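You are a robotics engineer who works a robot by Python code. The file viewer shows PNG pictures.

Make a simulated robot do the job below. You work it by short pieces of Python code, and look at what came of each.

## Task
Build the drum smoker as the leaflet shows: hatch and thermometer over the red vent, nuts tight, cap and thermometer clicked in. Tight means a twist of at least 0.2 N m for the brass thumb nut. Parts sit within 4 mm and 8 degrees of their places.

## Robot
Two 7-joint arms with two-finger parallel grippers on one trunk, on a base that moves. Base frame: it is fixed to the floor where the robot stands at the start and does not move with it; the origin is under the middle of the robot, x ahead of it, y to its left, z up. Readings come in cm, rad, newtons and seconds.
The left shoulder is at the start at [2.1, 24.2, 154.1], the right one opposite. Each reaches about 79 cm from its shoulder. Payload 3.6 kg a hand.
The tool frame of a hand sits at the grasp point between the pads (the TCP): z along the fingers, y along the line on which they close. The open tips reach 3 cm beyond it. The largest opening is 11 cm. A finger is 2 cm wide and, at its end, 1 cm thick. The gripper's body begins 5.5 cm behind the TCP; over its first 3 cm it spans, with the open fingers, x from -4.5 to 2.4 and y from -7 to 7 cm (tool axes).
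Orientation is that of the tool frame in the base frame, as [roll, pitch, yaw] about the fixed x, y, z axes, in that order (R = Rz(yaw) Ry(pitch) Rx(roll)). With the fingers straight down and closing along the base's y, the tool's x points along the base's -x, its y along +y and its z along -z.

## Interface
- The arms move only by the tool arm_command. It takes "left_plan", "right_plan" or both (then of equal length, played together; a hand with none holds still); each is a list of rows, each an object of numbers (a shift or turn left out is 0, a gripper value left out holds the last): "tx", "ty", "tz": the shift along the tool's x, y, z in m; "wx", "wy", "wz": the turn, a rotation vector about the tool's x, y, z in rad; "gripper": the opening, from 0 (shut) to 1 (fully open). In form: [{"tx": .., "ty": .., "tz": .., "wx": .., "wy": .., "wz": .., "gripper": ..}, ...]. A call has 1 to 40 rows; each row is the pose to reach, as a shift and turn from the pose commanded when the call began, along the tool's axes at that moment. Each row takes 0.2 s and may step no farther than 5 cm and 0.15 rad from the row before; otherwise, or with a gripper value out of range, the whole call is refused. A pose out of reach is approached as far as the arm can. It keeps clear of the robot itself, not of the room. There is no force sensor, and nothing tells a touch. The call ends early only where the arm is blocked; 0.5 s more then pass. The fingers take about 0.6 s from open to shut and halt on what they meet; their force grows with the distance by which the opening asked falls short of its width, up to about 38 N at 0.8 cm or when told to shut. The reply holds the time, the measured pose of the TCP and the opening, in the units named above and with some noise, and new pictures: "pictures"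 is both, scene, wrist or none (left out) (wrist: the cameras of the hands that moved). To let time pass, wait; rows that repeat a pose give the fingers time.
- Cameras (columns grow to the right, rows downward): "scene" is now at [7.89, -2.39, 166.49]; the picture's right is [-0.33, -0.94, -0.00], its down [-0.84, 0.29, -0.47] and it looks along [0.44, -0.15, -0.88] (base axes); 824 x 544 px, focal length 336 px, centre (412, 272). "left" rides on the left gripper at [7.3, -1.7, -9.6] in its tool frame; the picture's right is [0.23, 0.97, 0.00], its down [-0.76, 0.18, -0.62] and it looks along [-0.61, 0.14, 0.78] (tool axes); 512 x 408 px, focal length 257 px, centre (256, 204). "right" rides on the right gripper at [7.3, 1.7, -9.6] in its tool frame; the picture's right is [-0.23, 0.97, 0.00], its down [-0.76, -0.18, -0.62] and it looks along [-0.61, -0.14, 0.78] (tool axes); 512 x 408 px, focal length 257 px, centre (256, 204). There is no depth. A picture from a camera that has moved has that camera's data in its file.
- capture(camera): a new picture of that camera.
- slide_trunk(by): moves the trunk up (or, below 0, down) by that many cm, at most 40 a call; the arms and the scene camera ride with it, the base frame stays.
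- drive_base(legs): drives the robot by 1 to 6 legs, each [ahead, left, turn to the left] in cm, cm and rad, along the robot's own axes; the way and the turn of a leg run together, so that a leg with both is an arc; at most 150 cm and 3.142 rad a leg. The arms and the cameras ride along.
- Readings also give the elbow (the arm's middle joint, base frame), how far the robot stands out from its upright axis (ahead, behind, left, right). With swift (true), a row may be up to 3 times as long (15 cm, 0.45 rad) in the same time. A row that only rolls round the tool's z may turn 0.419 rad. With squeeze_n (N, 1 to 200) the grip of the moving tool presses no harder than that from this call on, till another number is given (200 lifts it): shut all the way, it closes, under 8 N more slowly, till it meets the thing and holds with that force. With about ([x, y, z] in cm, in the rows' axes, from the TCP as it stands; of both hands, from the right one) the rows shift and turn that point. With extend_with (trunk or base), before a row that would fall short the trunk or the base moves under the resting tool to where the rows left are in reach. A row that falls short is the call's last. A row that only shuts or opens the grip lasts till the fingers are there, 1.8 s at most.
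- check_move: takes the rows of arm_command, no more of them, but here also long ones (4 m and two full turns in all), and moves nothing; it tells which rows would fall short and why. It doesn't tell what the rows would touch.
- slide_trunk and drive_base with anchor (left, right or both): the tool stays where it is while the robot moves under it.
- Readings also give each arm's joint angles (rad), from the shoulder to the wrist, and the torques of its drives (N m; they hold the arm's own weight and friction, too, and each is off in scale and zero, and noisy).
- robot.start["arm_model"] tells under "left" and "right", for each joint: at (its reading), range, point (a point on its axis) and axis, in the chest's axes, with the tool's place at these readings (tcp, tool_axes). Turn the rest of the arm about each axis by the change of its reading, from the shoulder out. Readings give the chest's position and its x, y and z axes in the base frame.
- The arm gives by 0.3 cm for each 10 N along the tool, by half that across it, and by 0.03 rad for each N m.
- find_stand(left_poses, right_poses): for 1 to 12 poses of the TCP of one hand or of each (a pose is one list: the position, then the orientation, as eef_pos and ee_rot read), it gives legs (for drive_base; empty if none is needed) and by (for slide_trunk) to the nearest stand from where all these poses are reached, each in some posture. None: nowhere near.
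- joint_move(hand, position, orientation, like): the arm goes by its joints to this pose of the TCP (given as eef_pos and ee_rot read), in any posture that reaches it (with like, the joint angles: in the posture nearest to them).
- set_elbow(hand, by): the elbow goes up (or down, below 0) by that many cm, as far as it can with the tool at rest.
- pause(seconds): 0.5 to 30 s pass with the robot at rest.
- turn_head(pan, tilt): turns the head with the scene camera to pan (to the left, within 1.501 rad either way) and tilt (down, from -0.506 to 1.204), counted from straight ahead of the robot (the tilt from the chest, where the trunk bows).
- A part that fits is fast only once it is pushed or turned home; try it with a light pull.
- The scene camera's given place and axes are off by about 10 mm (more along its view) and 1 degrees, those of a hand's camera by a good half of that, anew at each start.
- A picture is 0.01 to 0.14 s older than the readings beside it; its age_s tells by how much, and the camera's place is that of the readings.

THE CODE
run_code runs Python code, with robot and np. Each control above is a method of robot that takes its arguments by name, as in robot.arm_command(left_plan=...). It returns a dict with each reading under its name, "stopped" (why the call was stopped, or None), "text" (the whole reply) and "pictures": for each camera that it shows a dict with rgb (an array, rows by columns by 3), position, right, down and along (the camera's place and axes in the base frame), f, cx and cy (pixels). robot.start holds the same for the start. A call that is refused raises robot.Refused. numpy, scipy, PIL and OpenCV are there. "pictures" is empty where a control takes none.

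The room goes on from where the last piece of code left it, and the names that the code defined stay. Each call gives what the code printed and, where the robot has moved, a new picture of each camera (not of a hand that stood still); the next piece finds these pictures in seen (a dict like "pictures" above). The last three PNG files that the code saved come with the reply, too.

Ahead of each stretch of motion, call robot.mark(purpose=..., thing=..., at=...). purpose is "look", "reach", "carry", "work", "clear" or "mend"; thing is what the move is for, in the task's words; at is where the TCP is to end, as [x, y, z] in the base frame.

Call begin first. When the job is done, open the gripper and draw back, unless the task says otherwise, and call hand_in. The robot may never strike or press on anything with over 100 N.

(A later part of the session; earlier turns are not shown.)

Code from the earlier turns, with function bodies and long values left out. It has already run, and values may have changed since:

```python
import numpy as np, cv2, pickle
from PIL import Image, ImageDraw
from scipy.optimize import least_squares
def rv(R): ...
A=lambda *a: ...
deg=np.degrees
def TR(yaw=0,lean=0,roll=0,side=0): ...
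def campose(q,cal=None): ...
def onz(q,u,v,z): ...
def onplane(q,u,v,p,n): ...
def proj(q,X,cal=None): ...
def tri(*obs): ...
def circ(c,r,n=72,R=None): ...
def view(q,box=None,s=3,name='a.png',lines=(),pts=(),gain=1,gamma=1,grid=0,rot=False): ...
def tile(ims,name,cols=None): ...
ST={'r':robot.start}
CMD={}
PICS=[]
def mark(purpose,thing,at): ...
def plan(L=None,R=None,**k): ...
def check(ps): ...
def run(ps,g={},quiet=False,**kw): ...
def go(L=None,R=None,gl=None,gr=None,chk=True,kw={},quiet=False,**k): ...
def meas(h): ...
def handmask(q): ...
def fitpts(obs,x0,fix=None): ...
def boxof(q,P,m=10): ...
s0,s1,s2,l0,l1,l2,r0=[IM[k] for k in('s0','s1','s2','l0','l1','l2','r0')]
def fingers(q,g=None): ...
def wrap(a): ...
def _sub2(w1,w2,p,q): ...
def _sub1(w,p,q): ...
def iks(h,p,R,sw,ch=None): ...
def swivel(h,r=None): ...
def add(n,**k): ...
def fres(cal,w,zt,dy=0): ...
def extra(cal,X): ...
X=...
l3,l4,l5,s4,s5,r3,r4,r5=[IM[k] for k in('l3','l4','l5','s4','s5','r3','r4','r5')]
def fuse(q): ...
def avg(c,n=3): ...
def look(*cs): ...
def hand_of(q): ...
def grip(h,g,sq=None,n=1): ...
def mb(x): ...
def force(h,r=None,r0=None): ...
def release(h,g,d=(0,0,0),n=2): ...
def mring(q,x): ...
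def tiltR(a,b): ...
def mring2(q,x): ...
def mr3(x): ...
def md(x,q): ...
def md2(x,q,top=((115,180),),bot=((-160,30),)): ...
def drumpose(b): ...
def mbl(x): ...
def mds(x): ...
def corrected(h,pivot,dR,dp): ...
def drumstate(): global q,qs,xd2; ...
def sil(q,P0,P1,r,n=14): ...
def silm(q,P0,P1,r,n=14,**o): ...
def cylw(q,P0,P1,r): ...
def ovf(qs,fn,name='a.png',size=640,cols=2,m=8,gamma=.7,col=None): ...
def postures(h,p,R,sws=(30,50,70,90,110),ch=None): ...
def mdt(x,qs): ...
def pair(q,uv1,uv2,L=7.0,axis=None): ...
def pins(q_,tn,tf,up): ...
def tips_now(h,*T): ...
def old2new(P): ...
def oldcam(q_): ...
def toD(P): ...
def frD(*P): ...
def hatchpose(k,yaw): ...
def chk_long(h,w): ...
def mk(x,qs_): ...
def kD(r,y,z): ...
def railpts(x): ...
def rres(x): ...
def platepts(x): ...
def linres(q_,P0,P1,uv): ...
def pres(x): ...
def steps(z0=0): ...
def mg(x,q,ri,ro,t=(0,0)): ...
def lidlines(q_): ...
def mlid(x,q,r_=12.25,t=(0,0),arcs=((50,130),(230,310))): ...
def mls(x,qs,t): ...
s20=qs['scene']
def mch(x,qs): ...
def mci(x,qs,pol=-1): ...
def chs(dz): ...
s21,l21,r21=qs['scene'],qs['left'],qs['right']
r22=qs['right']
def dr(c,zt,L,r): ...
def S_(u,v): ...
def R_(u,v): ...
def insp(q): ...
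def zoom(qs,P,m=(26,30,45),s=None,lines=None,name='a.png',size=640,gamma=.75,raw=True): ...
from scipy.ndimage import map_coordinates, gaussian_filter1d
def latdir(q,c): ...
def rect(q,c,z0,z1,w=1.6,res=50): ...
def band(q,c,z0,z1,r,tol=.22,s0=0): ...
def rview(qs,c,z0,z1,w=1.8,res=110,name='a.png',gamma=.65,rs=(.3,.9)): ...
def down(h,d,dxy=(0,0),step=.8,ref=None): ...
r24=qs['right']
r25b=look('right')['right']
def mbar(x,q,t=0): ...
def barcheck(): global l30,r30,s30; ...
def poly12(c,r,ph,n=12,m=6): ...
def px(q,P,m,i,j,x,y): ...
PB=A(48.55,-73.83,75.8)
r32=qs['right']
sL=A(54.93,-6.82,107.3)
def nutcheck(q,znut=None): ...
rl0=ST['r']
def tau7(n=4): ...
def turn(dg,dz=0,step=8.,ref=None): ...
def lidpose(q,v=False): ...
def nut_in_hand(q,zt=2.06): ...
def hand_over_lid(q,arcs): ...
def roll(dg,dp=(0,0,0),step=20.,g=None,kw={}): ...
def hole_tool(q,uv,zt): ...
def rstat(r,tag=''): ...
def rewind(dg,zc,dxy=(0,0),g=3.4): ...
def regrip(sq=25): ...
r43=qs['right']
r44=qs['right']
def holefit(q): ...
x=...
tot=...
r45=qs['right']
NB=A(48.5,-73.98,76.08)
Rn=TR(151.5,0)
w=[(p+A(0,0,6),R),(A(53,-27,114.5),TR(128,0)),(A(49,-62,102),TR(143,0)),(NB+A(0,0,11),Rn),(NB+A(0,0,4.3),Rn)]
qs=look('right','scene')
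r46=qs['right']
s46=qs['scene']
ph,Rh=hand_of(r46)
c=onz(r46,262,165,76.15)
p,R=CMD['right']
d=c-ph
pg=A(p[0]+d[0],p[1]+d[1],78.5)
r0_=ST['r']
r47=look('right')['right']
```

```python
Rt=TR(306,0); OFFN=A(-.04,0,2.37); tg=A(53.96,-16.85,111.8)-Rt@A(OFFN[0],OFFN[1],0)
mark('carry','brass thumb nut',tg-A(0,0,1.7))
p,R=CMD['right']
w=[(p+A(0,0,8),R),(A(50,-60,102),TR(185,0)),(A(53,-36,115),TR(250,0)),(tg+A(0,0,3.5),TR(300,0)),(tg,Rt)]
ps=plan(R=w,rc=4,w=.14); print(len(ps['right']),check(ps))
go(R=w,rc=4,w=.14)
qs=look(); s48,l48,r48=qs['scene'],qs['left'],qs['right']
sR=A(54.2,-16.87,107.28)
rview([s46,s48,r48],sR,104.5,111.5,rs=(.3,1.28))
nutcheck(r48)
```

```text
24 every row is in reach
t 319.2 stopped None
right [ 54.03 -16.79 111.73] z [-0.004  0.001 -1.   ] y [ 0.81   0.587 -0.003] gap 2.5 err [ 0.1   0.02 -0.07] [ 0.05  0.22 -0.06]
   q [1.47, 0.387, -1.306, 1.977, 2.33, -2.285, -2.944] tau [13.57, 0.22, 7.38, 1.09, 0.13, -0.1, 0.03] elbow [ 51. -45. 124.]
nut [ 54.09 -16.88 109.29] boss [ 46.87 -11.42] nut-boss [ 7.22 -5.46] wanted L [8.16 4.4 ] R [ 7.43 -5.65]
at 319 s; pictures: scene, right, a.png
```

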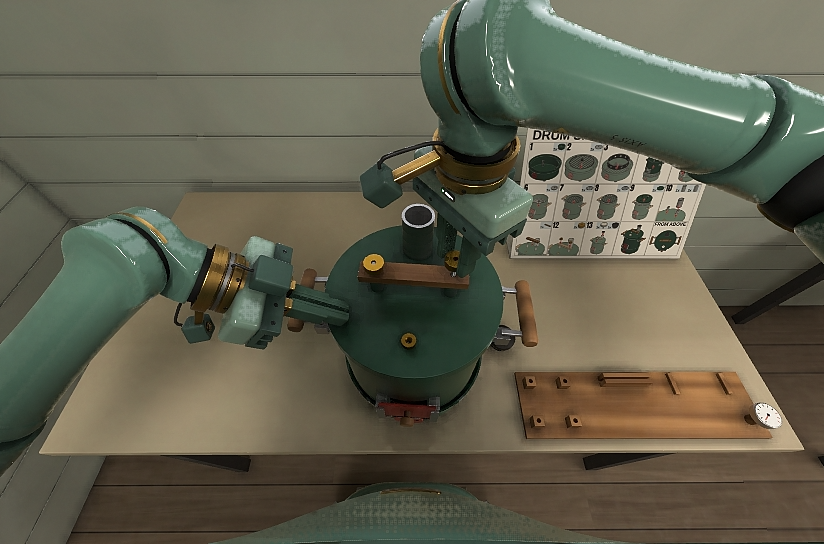

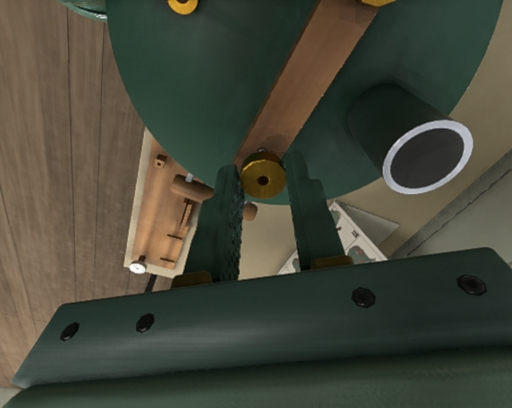

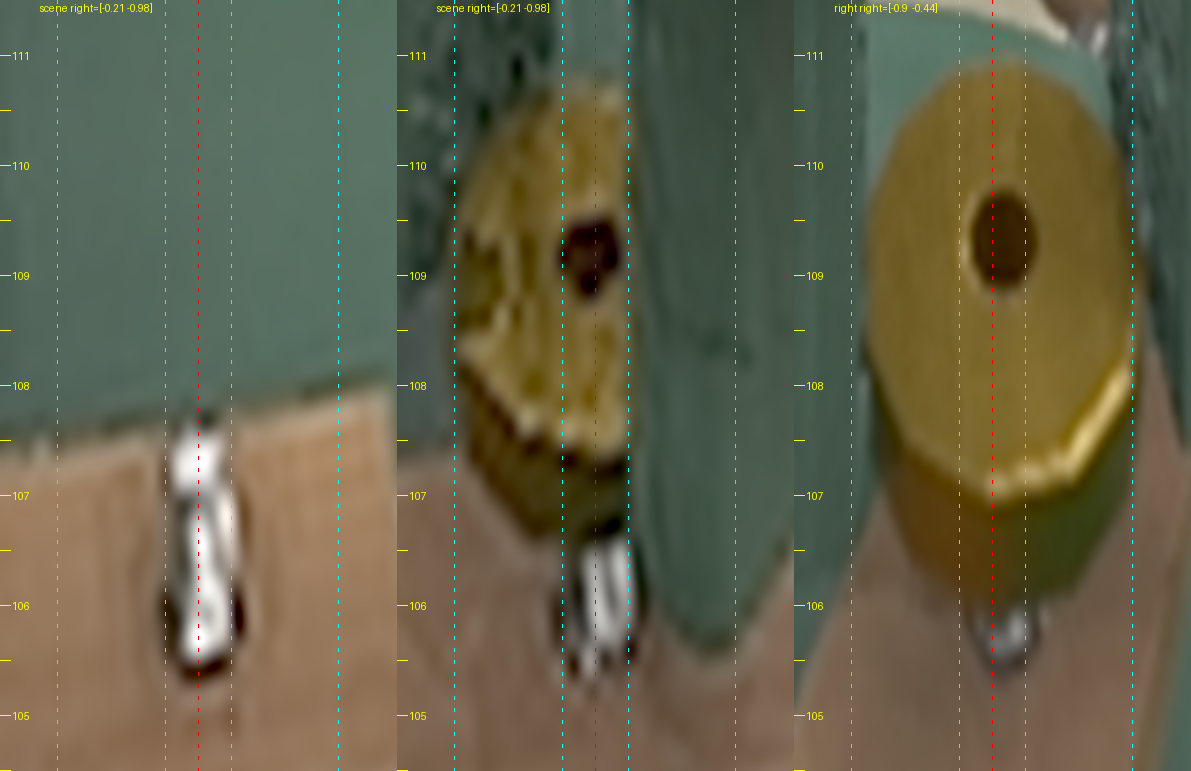

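```python
r0_=ST['r']; p,R=CMD['right']
run({'right':[(p+A(.02,-.05,-.3),R),(p+A(.02,-.05,-.6),R),(p+A(.02,-.05,-.9),R)]},{},quiet=True)
f=force('right',r0=r0_)[0]; e=meas('right')[0]-CMD['right'][0]; print(f,e)
if f[2]<3.5:
    f,e=down('right',.65,step=.33,ref=r0_)
    if f[2]<3: f,e=down('right',.2,ref=r0_)
qs=look(); s49,r49=qs['scene'],qs['right']
rview([s48,s49,r49],sR,104.5,111.5,rs=(.3,1.28)); print(ST['r']['right_joint angles'],lidpose(s49))
```

```text
[ 0.7 -0.6  1.4] [ 0.195  0.007 -0.04 ]
z 110.25 err [ 0.23  0.03 -0.02] F [-1.2 -1.1  2.2] M [ 0.11  0.01 -0.03] gap 2.5 None
z 110.05 err [0.22 0.02 0.18] F [-2.1 -3.   8.3] M [ 0.2  -0.14 -0.08] gap 2.5 None
[1.426, 0.391, -1.309, 1.979, 2.281, -2.279, -2.96] (array([ 46.83, -11.29]), array([ 54.69, -11.95]), np.float64(-4.77))
at 321 s; pictures: scene, right, a.png
```

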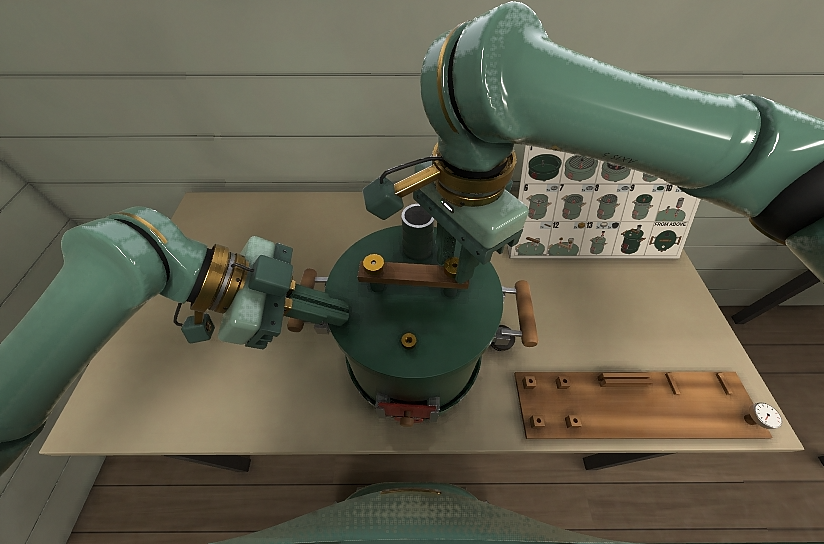

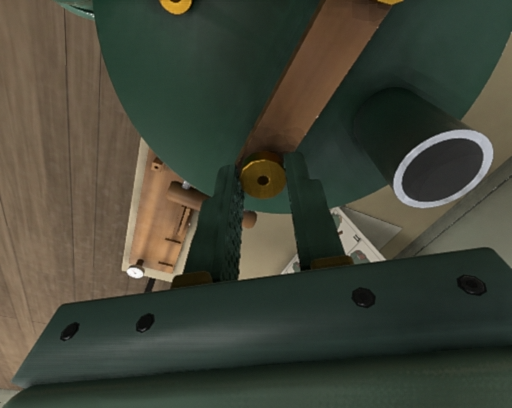

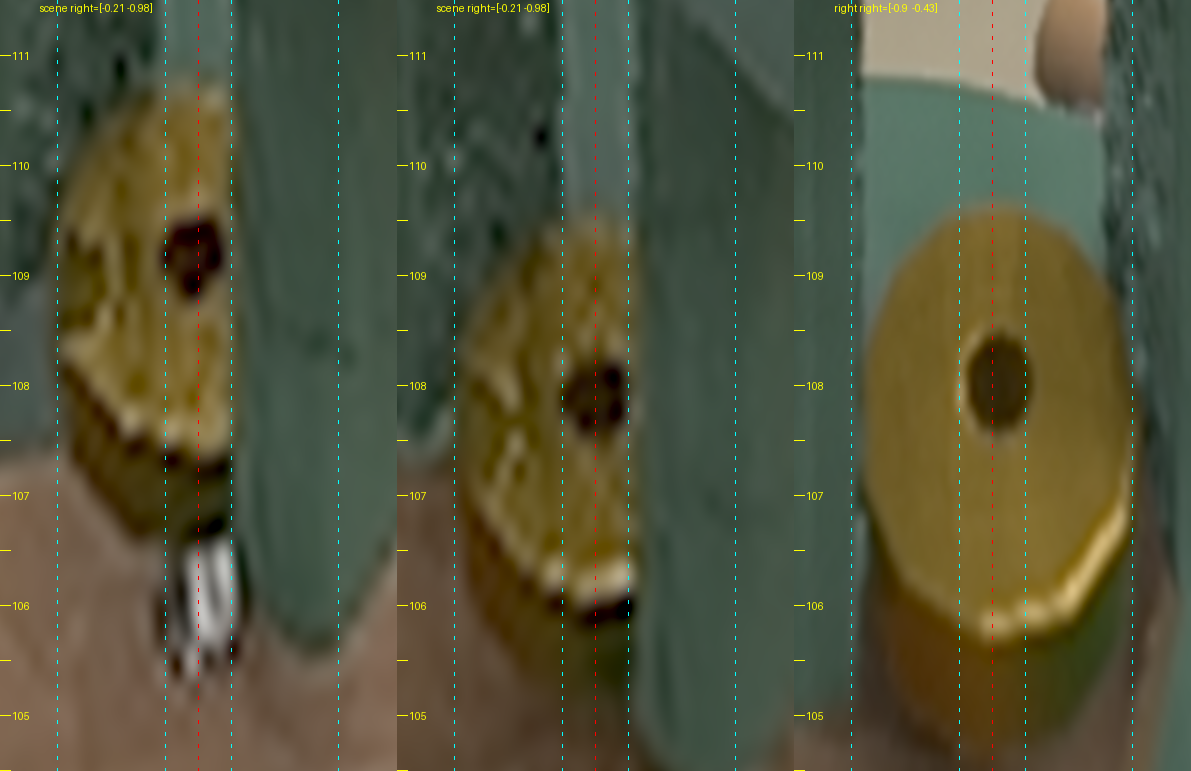

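```python
mark('work','brass thumb nut',CMD['right'][0]-A(0,0,.4))
r=roll(378,(-.06,.07,-.08),step=18); rstat(r); print(r['text'][:300])
qs=look(); print(lidpose(qs['scene'])); r50=qs['right']
rview([s49,qs['scene'],r50],sR,104.5,111.5,rs=(.3,1.28))
```

```text
yaw -72 z 110.17 err [ 0.11 -0.09  0.2 ] yawerr -0.46 tau7 -0.01 gap 2.5 j7 2.829 None | left [ 1.7 -1.7  6.7] t 325.8
time: 325.8
left_eef_pos: [48.63, -11.85, 104.64]
left_ee_rot: [3.141, 0.879, 1.435]
left_finger_gap: 0.42
left_joint angles: [0.316, 0.717, -0.438, 2.292, 1.81, -1.541, -0.133]
left_joint torques: [5.05, 5.88, 3.15, 3.59, -0.12, -0.3, 0.03]
left_elbow: [35.9, 25.11, 105.46]
right_eef_pos: [48.96, -
(array([ 46.83, -11.32]), array([ 54.7 , -11.97]), np.float64(-4.75))
at 326 s; pictures: scene, right, a.png
```

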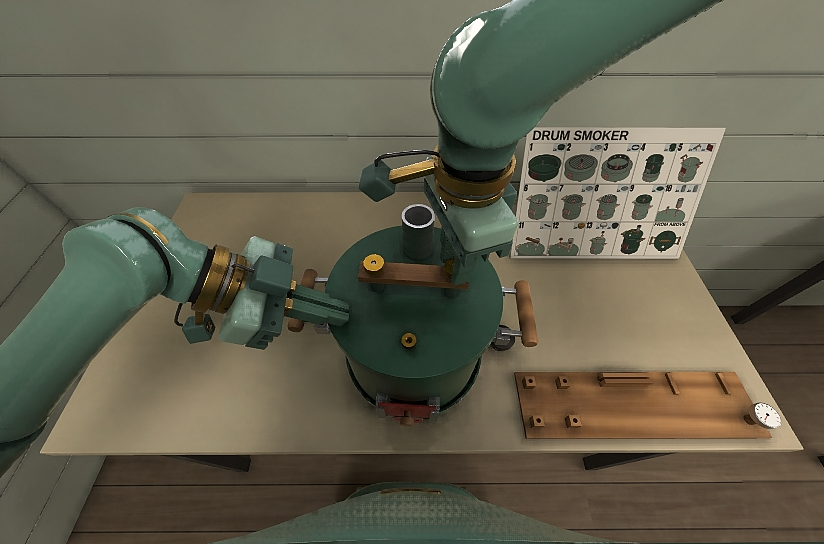

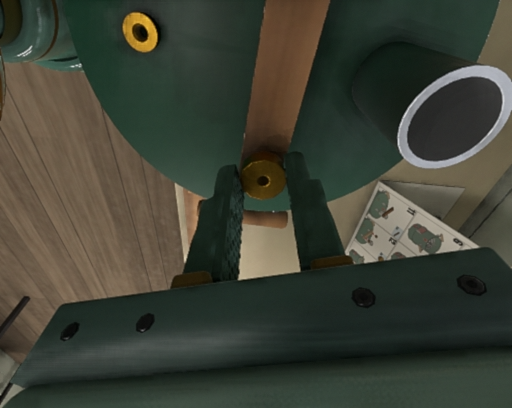

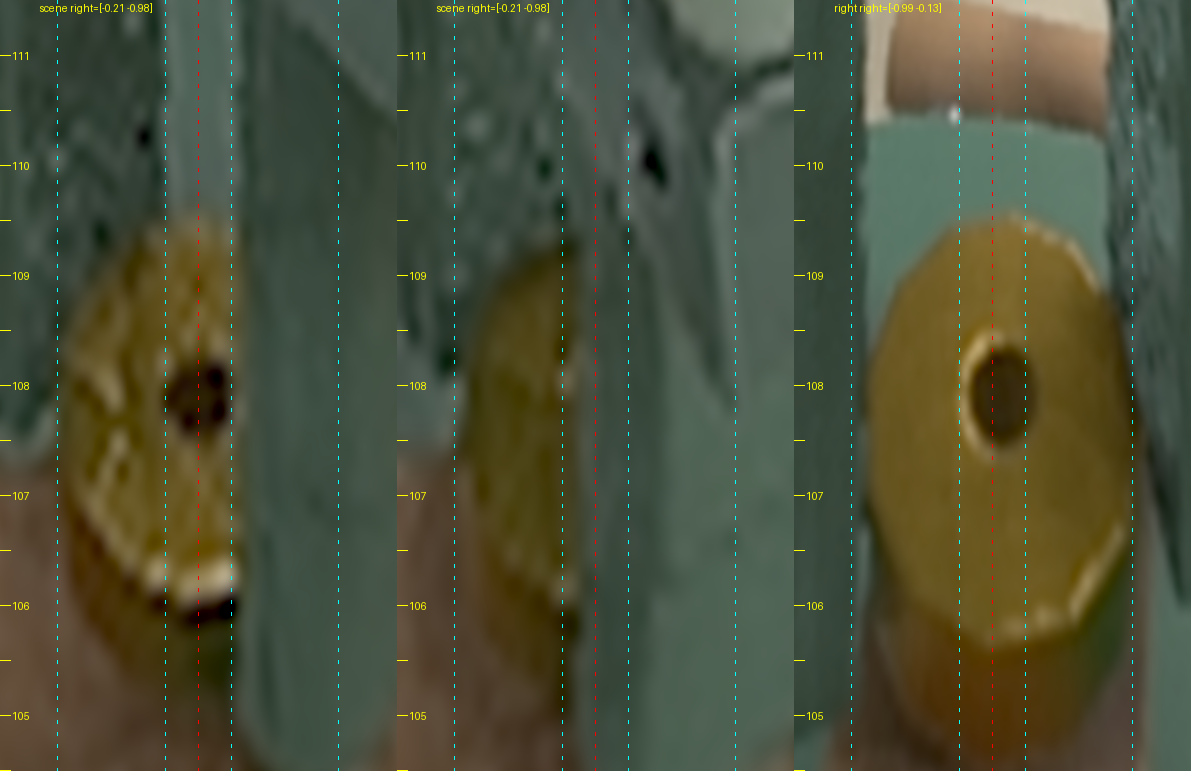

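```python
for k,(zc,dxy) in enumerate(((109.85,(0,.05)),(109.75,(0,0)))):
    r=rewind(375,zc,dxy)
    if abs(deg(rv(meas('right')[1]@CMD['right'][1].T))[2])>2 or r['stopped']: print(r['text']); break
    regrip()
    r=roll(375,(0,0,-.22),step=18); t=rstat(r)
    print(lidpose(look('scene')['scene']))
    if abs(t)>.12: break
qs=look(); r51=qs['right']
tile([view(q,(240,160,290,210),10,None,gamma=.6,grid=10) for q in (r43,r44,r51)],'a.png',3)
```

```text
back yaw -57 z 109.86 err [0.26 0.01 0.01] yawerr 0.07 tau7 -0.03 gap 3.39 j7 -2.82 None | left [-0.5 -0.3  7. ] t 330.5
grip yaw -57 z 109.84 err [ 0.24 -0.01 -0.01] yawerr -0.10 tau7 0.0 gap 2.33 j7 -2.817 None | left [-0.2 -0.8  6.9] t 331.4
 yaw -72 z 109.59 err [ 0.2   0.12 -0.04] yawerr -0.34 tau7 -0.03 gap 2.31 j7 2.859 None | left [ 0.3 -1.   6.6] t 336.0
(array([ 46.82, -11.2 ]), array([ 54.69, -11.86]), np.float64(-4.8))
back yaw -57 z 109.74 err [ 0.11  0.04 -0.01] yawerr 0.19 tau7 0.02 gap 3.44 j7 -2.805 None | left [-0.1 -0.4  6.7] t 340.8
grip yaw -57 z 109.79 err [ 0.34 -0.11  0.04] yawerr -0.04 tau7 -0.07 gap 2.48 j7 -2.808 None | left [-0.8 -0.5  7. ] t 341.9
 yaw -72 z 109.57 err [ 0.16 -0.09  0.04] yawerr -0.23 tau7 0.03 gap 2.33 j7 2.852 None | left [-0.1 -2.1  6.4] t 346.5
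(array([ 46.78, -11.17]), array([ 54.68, -11.86]), np.float64(-5.0))
at 346 s; pictures: scene, right, a.png
```

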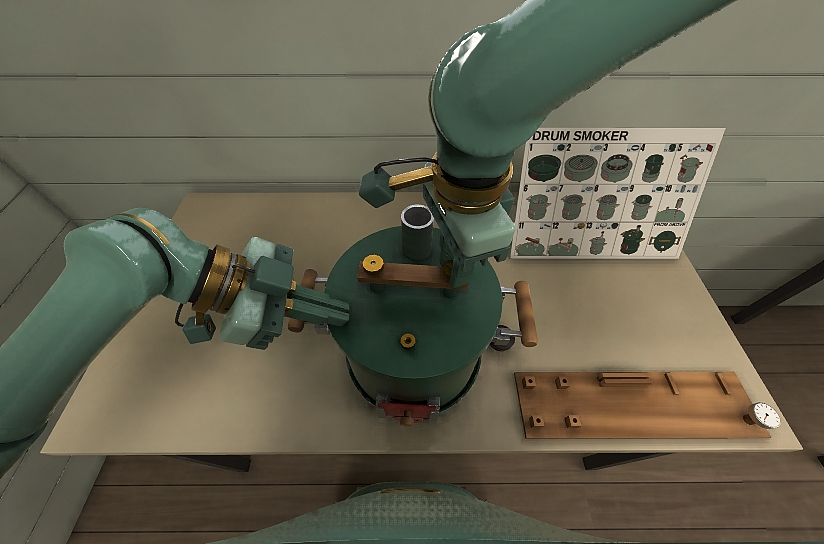

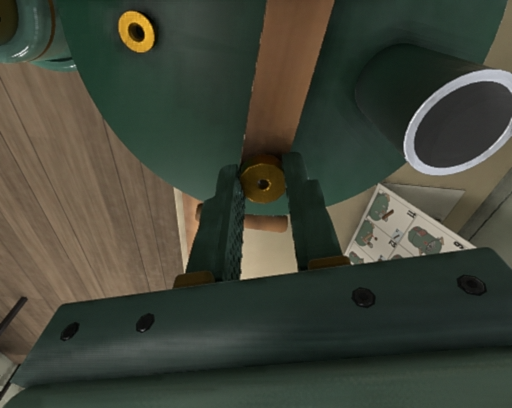

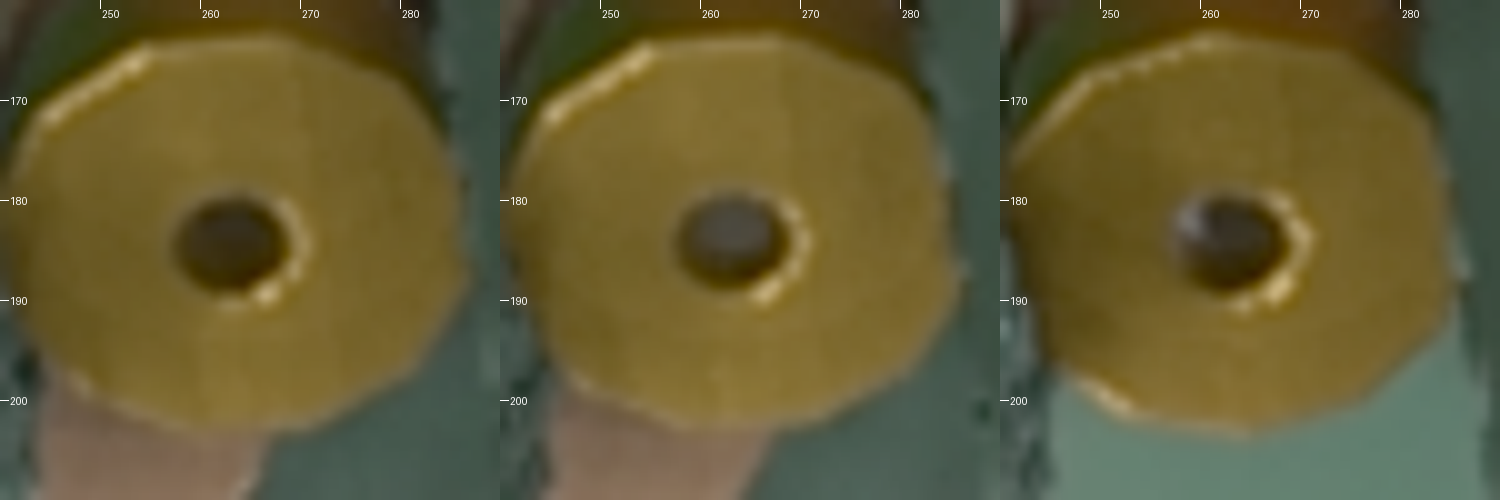

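```python
r=rewind(377,109.68,(0,0))
regrip()
r=roll(270,(0,0,-.2),step=18); t=rstat(r); tot=270
while abs(t)<.3 and tot<380:
    a=min(22 if abs(t)<.1 else 8,382-tot)
    r=roll(a,(0,0,0),step=8); t=rstat(r); tot+=a
print(tot)
qs=look(); print(lidpose(qs['scene'])); r52=qs['right']
tile([view(q,(240,160,290,210),10,None,gamma=.6,grid=10) for q in (r45,r51,r52)],'a.png',3)
```

```text
back yaw -55 z 109.72 err [ 0.16 -0.01  0.04] yawerr 0.08 tau7 -0.04 gap 3.46 j7 -2.84 None | left [-1.2 -1.3  7.3] t 351.3
grip yaw -55 z 109.70 err [ 0.18 -0.01  0.02] yawerr 0.19 tau7 -0.05 gap 2.51 j7 -2.843 None | left [-1.7 -0.5  7.1] t 352.1
 yaw 35 z 109.62 err [ 0.15 -0.07  0.14] yawerr -0.36 tau7 0.0 gap 2.51 j7 1.306 None | left [-0.5 -2.1  6.8] t 355.5
 yaw 13 z 109.62 err [ 0.14 -0.08  0.14] yawerr -0.13 tau7 -0.03 gap 2.51 j7 1.639 None | left [-0.5 -2.3  7.3] t 356.5
 yaw -9 z 109.61 err [ 0.14 -0.08  0.13] yawerr 0.31 tau7 0.02 gap 2.51 j7 1.963 None | left [ 0.2 -0.7  6.3] t 357.4
 yaw -31 z 109.59 err [ 0.16 -0.08  0.11] yawerr -0.15 tau7 -0.01 gap 2.42 j7 2.297 None | left [-0.9 -1.4  6.7] t 358.4
 yaw -53 z 109.57 err [ 0.15 -0.09  0.09] yawerr 0.54 tau7 0.28 gap 2.35 j7 2.597 None | left [-1.3 -0.   7.2] t 359.4
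 yaw -61 z 109.57 err [ 0.14 -0.07  0.09] yawerr 0.63 tau7 0.38 gap 2.38 j7 2.709 None | left [-1.  -1.2  7. ] t 360.0
366
(array([ 46.81, -11.16]), array([ 54.69, -11.86]), np.float64(-5.03))
at 360 s; pictures: scene, right, a.png
```

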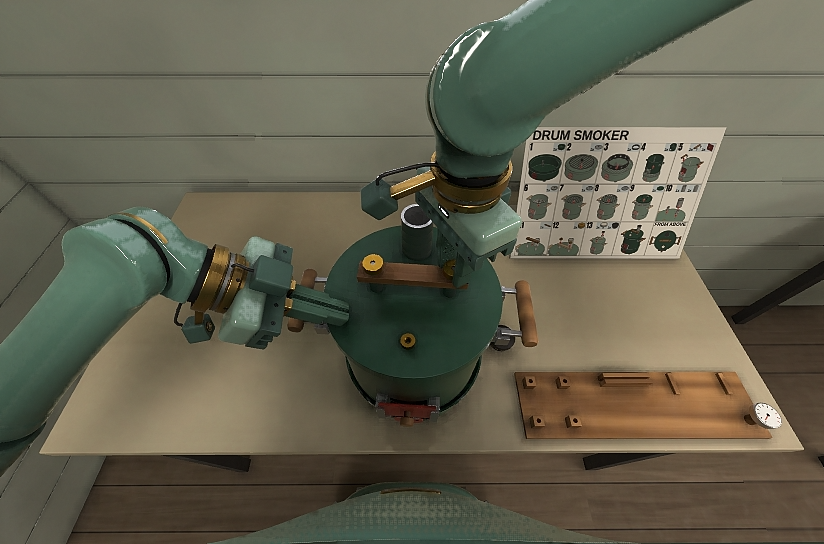

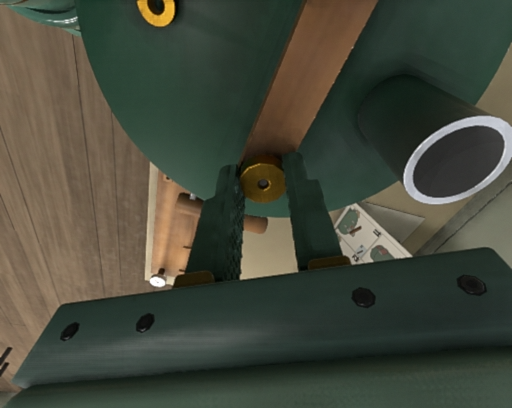

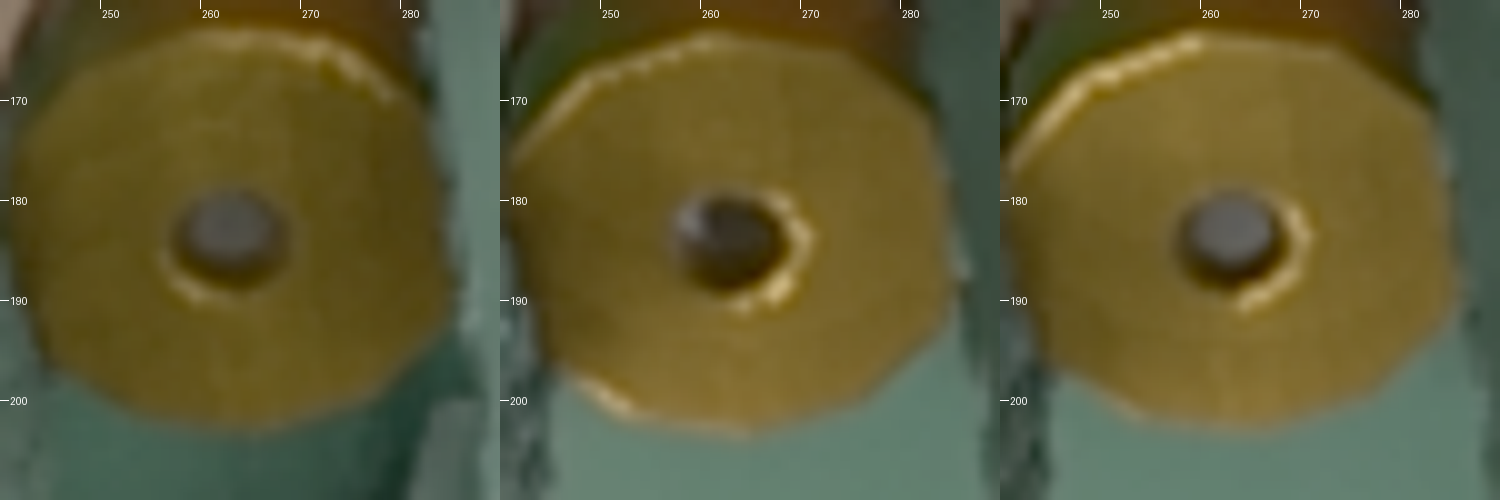

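```python
TH=A(43.08,-73.52,78.7)
ims=[]
for q in (r24,r25b,r46,r22,r21,s46):
    u,v=proj(q,TH-A(0,0,1.5)).ravel(); m=55 if q['cam']!='scene' else 24
    ims.append(view(q,(int(u)-m,int(v)-m,int(u)+m,int(v)+m),500/(2*m),None,gamma=.65,grid=10))
tile(ims,'a.png',3)
# best pictures of the leaflet's last panels and of the cap
def best(P,n=6,cams=('left','right','scene')):
    L=[]
    for q in PICS:
        o,Rr=campose(q); uv=proj(q,P).ravel(); Hh,Ww=q['rgb'].shape[:2]; d=P-o
        if q['cam'] in cams and 15<uv[0]<Ww-15 and 15<uv[1]<(Hh-15 if q['cam']=='scene' else 255) and d@Rr[:,2]>0: L.append((round(q['f']/(d@Rr[:,2]),1),q['id'],q['cam'],uv.round(0)))
    return sorted(L,key=lambda x:-x[0])[:n]
PLf=onplane(s20,505+800/5,120+605/5,X['lfBL'],np.cross(X['lfBR']-X['lfBL'],X['lfTL']-X['lfBL'])); print(PLf)
print(best(PLf,14)); print(best(A(60,-30.5,76),25))
```

```text
[ 83.146 -73.305  78.496]
[(np.float64(8.5), 5, 'right', array([117.,  63.])), (np.float64(8.5), 8, 'right', array([117.,  63.])), (np.float64(8.5), 12, 'right', array([113.,  62.])), (np.float64(5.8), 69, 'right', array([160., 230.])), (np.float64(4.9), 16, 'scene', array([716., 217.])), (np.float64(4.9), 19, 'scene', array([716., 217.])), (np.float64(4.9), 25, 'scene', array([716., 217.])), (np.float64(4.9), 27, 'scene', array([716., 217.])), (np.float64(4.9), 29, 'scene', array([716., 217.])), (np.float64(4.9), 33, 'scene', array([716., 217.])), (np.float64(4.9), 34, 'scene', array([716., 217.])), (np.float64(4.9), 37, 'right', array([133., 228.])), (np.float64(4.7), 72, 'right', array([190., 253.])), (np.float64(4.3), 123, 'right', array([ 23., 232.]))]
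[(np.float64(13.7), 84, 'right', array([421.,  19.])), (np.float64(10.8), 32, 'right', array([165., 184.])), (np.float64(8.6), 72, 'right', array([448., 118.])), (np.float64(8.2), 37, 'right', array([349.,  45.])), (np.float64(8.1), 89, 'right', array([127., 187.])), (np.float64(7.9), 49, 'left', array([185., 119.])), (np.float64(7.9), 51, 'left', array([188., 121.])), (np.float64(7.8), 47, 'left', array([186., 118.])), (np.float64(7.6), 40, 'right', array([423., 182.])), (np.float64(7.6), 46, 'right', array([424., 182.])), (np.float64(7.6), 61, 'right', array([266., 137.])), (np.float64(7.5), 45, 'left', array([188., 108.])), (np.float64(7.5), 60, 'right', array([266., 136.])), (np.float64(7.3), 59, 'right', array([266., 132.])), (np.float64(7.3), 96, 'right', array([149., 146.])), (np.float64(7.3), 183, 'right', array([432.,  27.])), (np.float64(7.2), 87, 'right', array([143., 164.])), (np.float64(7.1), 114, 'left', array([117.,  83.])), (np.float64(6.9), 57, 'right', array([259., 128.])), (np.float64(6.7), 94, 'right', array([154., 120.])), (np.float64(6.7), 110, 'left', array([125.,  79.])), (np.float64(6.5), 80, 'right', array([166., 218.])), (np.float64(6.2), 123, 'right', array([145.,  79.])), (np.float64(6.1), 79, 'right', array([169., 193.])), (np.float64(5.9), 16, 'scene', array([524., 327.]))]
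at 360 s; pictures: a.png
```

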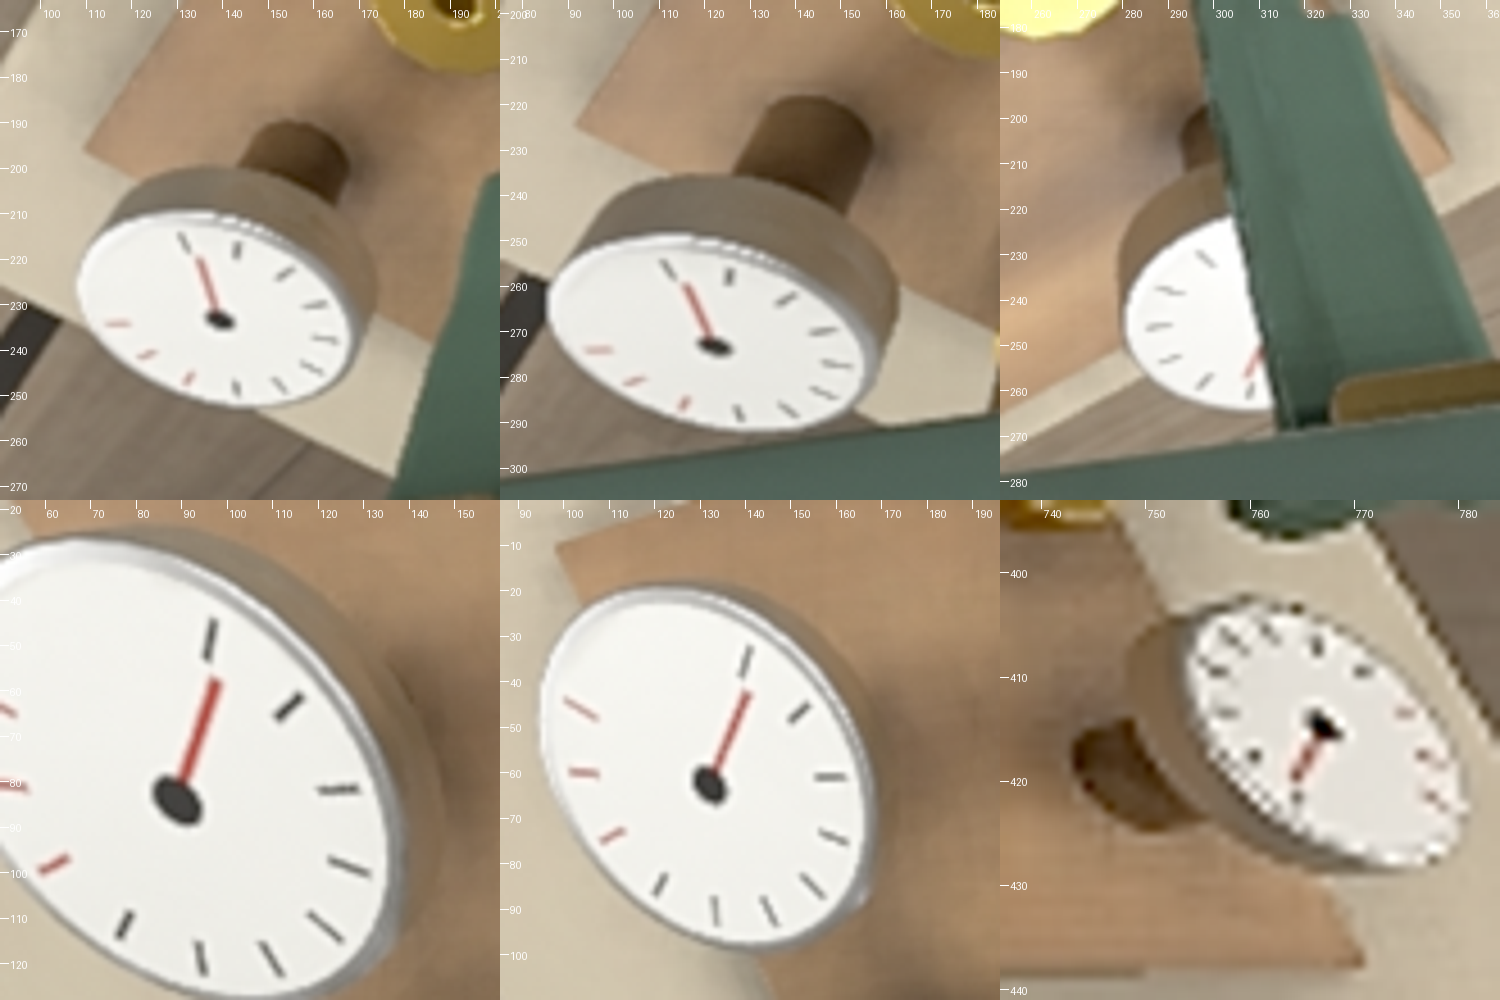

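```python
def leaf(q,u0,u1,v0,v1,res=60):
    ex=(X['lfBR']-X['lfBL']); ex/=np.linalg.norm(ex); ey=X['lfTL']-X['lfBL']; ey-=ex*(ey@ex); ey/=np.linalg.norm(ey)
    us=np.arange(u0,u1,1/res); vs=np.arange(v1,v0,-1/res); P=X['lfBL']+us[None,:,None]*ex+vs[:,None,None]*ey
    uv=proj(q,P.reshape(-1,3)).reshape(len(vs),len(us),2)
    im=np.stack([map_coordinates(np.asarray(q['rgb'],float)[...,k],[uv[...,1]-.5,uv[...,0]-.5],order=3,mode='nearest') for k in range(3)],-1)
    return Image.fromarray((255*(np.clip(im,0,255)/255)**.8).astype(np.uint8))
tile([leaf(PICS[i],16,42,0,10,58) for i in (8,12)],'a.png',1)
CP=A(60,-30.5,76); ims=[]
for i in (84,32,72,37,89,61,96,87,57):
    q=PICS[i]; u,v=proj(q,CP).ravel(); m=45
    ims.append(view(q,(int(u)-m,int(v)-m,int(u)+m,int(v)+m),450/(2*m),None,gamma=.55,grid=10))
    ImageDraw.Draw(ims[-1]).text((200,430),str(i)+str(campose(q)[0].round(0)),fill='yellow')
tile(ims,'b.png',3)
```

```text
at 360 s; pictures: a.png, b.png
```

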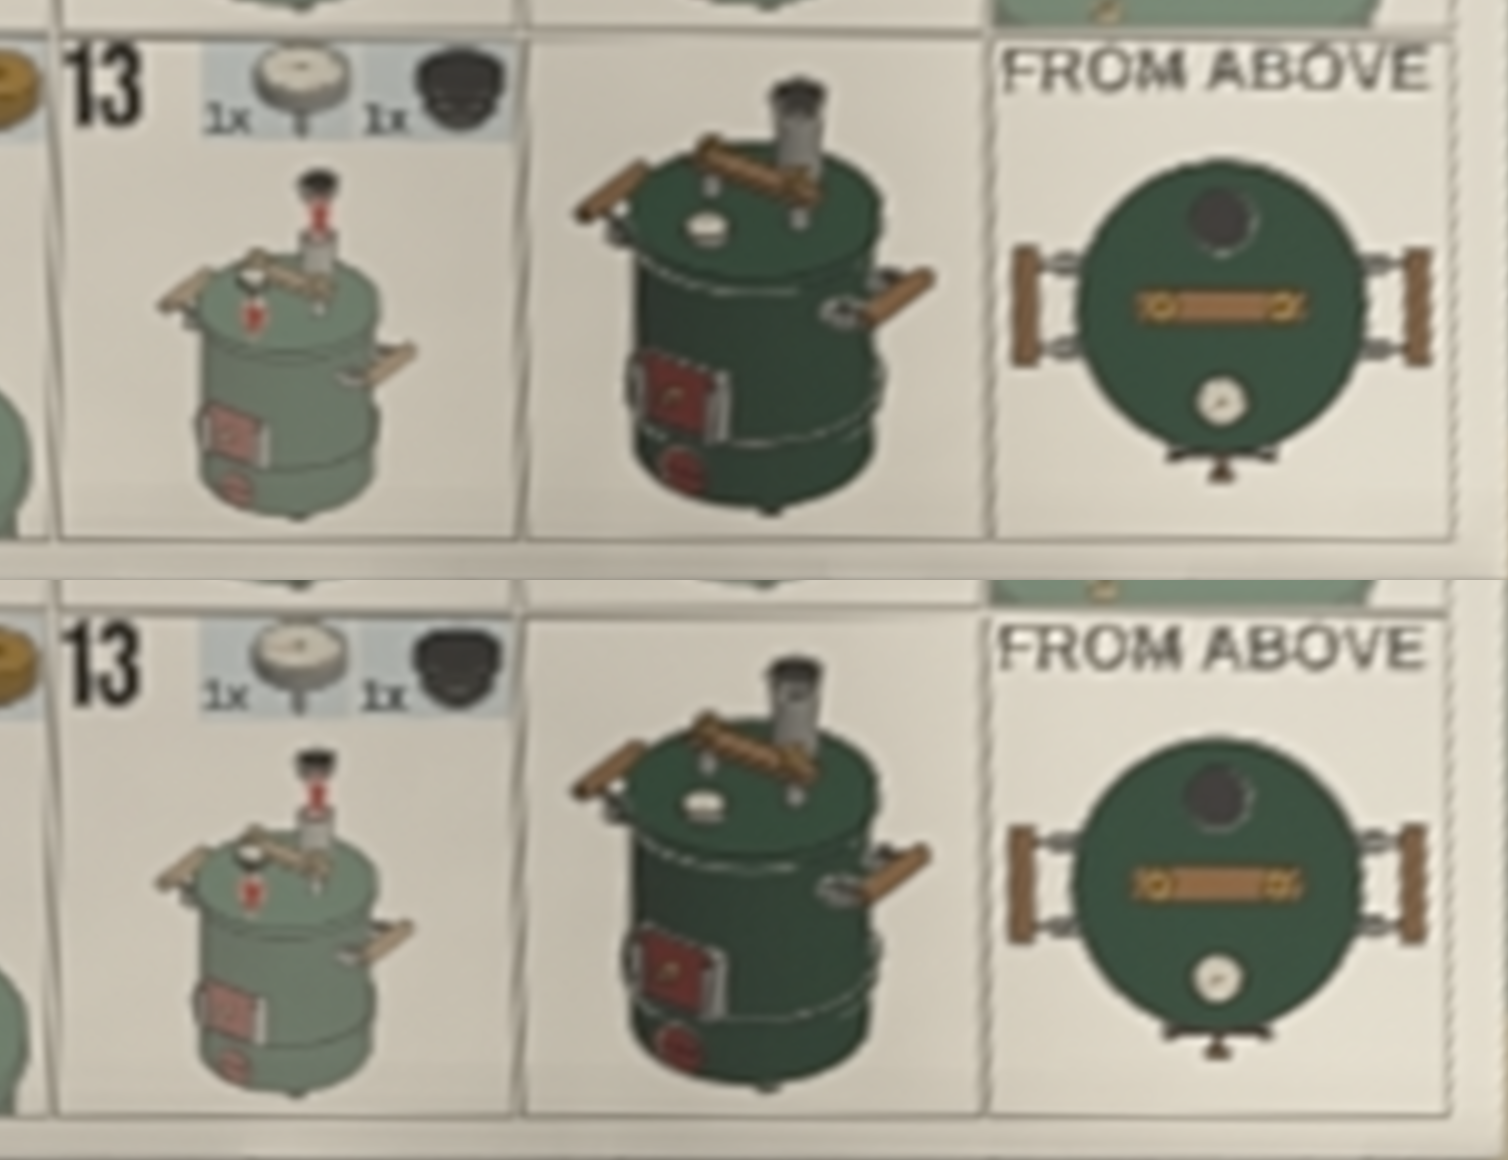

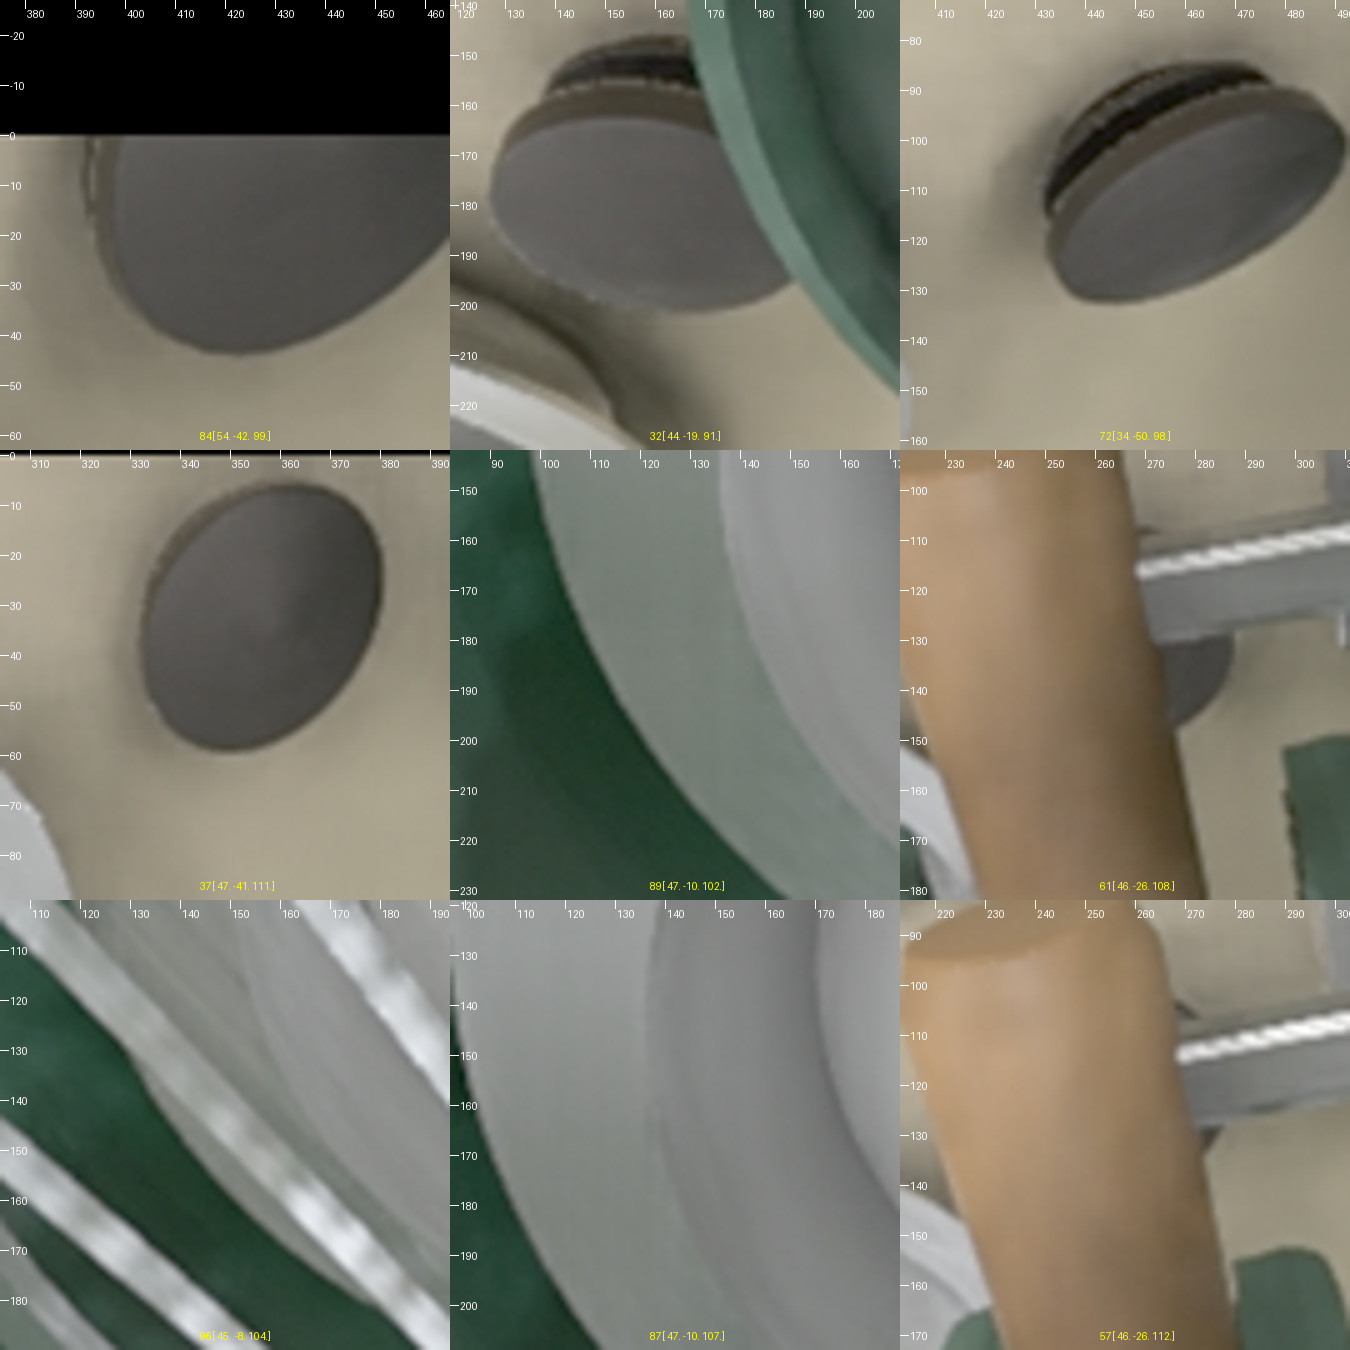

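```python
def cp(i,j,k,x,y):
    q=PICS[k]; u,v=proj(q,CP).ravel(); return (q,int(u)-45+(x-450*i)/5,int(v)-45+(y-450*j)/5)
obs=[cp(1,0,32,*p) for p in [(490,195),(505,150),(540,128),(600,117),(670,122),(505,245),(560,285),(640,308),(700,311),(760,298)]]+\
    [cp(2,0,72,*p) for p in [(1060,265),(1085,222),(1150,168),(1220,130),(1290,110),(1335,125),(1343,165),(1300,222),(1220,270),(1130,302),(1075,295)]]+\
    [cp(0,1,37,*p) for p in [(146,640),(165,580),(215,522),(290,488),(350,500),(382,570),(365,650),(310,722),(235,752),(170,725)]]+\
    [cp(0,0,84,*p) for p in [(116,150),(118,230),(150,305),(230,353),(330,335),(420,275)]]
xcap=fitpts(obs,A(60,-30.5,77,2.7)); print(xcap)
for q,pts in ((r32,[(881,274),(918,413),(1042,204),(902,394)]),):
    P=[onz(q,100+x/4,20+y/4,78.7) for x,y in pts]; print([deg(np.arctan2(*(p-P[0])[[1,0]])).round(1) for p in P[1:]])
x=np.array(xcap if not hasattr(xcap,'x') else xcap.x)
ims=[]
for q in (PICS[32],PICS[72],PICS[84],s0,s4,s46):
    u,v=proj(q,x[:3]-A(0,0,1)).ravel(); m=45 if q['cam']!='scene' else 22
    L=[circ(x[:3],x[3]),circ(x[:3]-A(0,0,.7),x[3]),circ(A(x[0],x[1],73.8),1.7),circ(A(x[0],x[1],75.3),2.2)]
    ims.append(view(q,(int(u)-m,int(v)-m,int(u)+m,int(v)+m),520/(2*m),None,gamma=.55,lines=L))
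tile(ims,'a.png',3)
```

```text
Traceback (most recent call last):
  File "code153", line 7, in <module>
    xcap=fitpts(obs,A(60,-30.5,77,2.7)); print(xcap)
ValueError: too many values to unpack (expected 2)
at 360 s; pictures: none, as the robot has not moved
```

```python
def circfit(obs,x0):
    s=least_squares(lambda x:[np.linalg.norm((onz(q,u,v,x[2])-x[:3])[:2])-x[3] for q,u,v in obs],x0); print(s.x.round(2),'rms',np.sqrt(np.mean(s.fun**2)).round(3)); return s.x
xcap=circfit(obs,A(60,-30.5,77,2.7))
for q,pts in ((r32,[(881,274),(918,413),(1042,204),(902,394)]),):
    P=[onz(q,100+x/4,20+y/4,78.7) for x,y in pts]; print([deg(np.arctan2(*(p-P[0])[[1,0]])).round(1) for p in P[1:]])
x=xcap
ims=[]
for q in (PICS[32],PICS[72],PICS[84],s0,s4,s46):
    u,v=proj(q,x[:3]-A(0,0,1)).ravel(); m=45 if q['cam']!='scene' else 22
    L=[circ(x[:3],x[3]),circ(x[:3]-A(0,0,.7),x[3]),circ(A(x[0],x[1],73.8),1.7),circ(A(x[0],x[1],75.3),2.2)]
    ims.append(view(q,(int(u)-m,int(v)-m,int(u)+m,int(v)+m),520/(2*m),None,gamma=.55,lines=L))
tile(ims,'a.png',3)
```

```text
[ 58.72 -30.01  77.09   2.64] rms 0.083
[np.float64(134.7), np.float64(-135.3), np.float64(129.9)]
at 360 s; pictures: a.png
```

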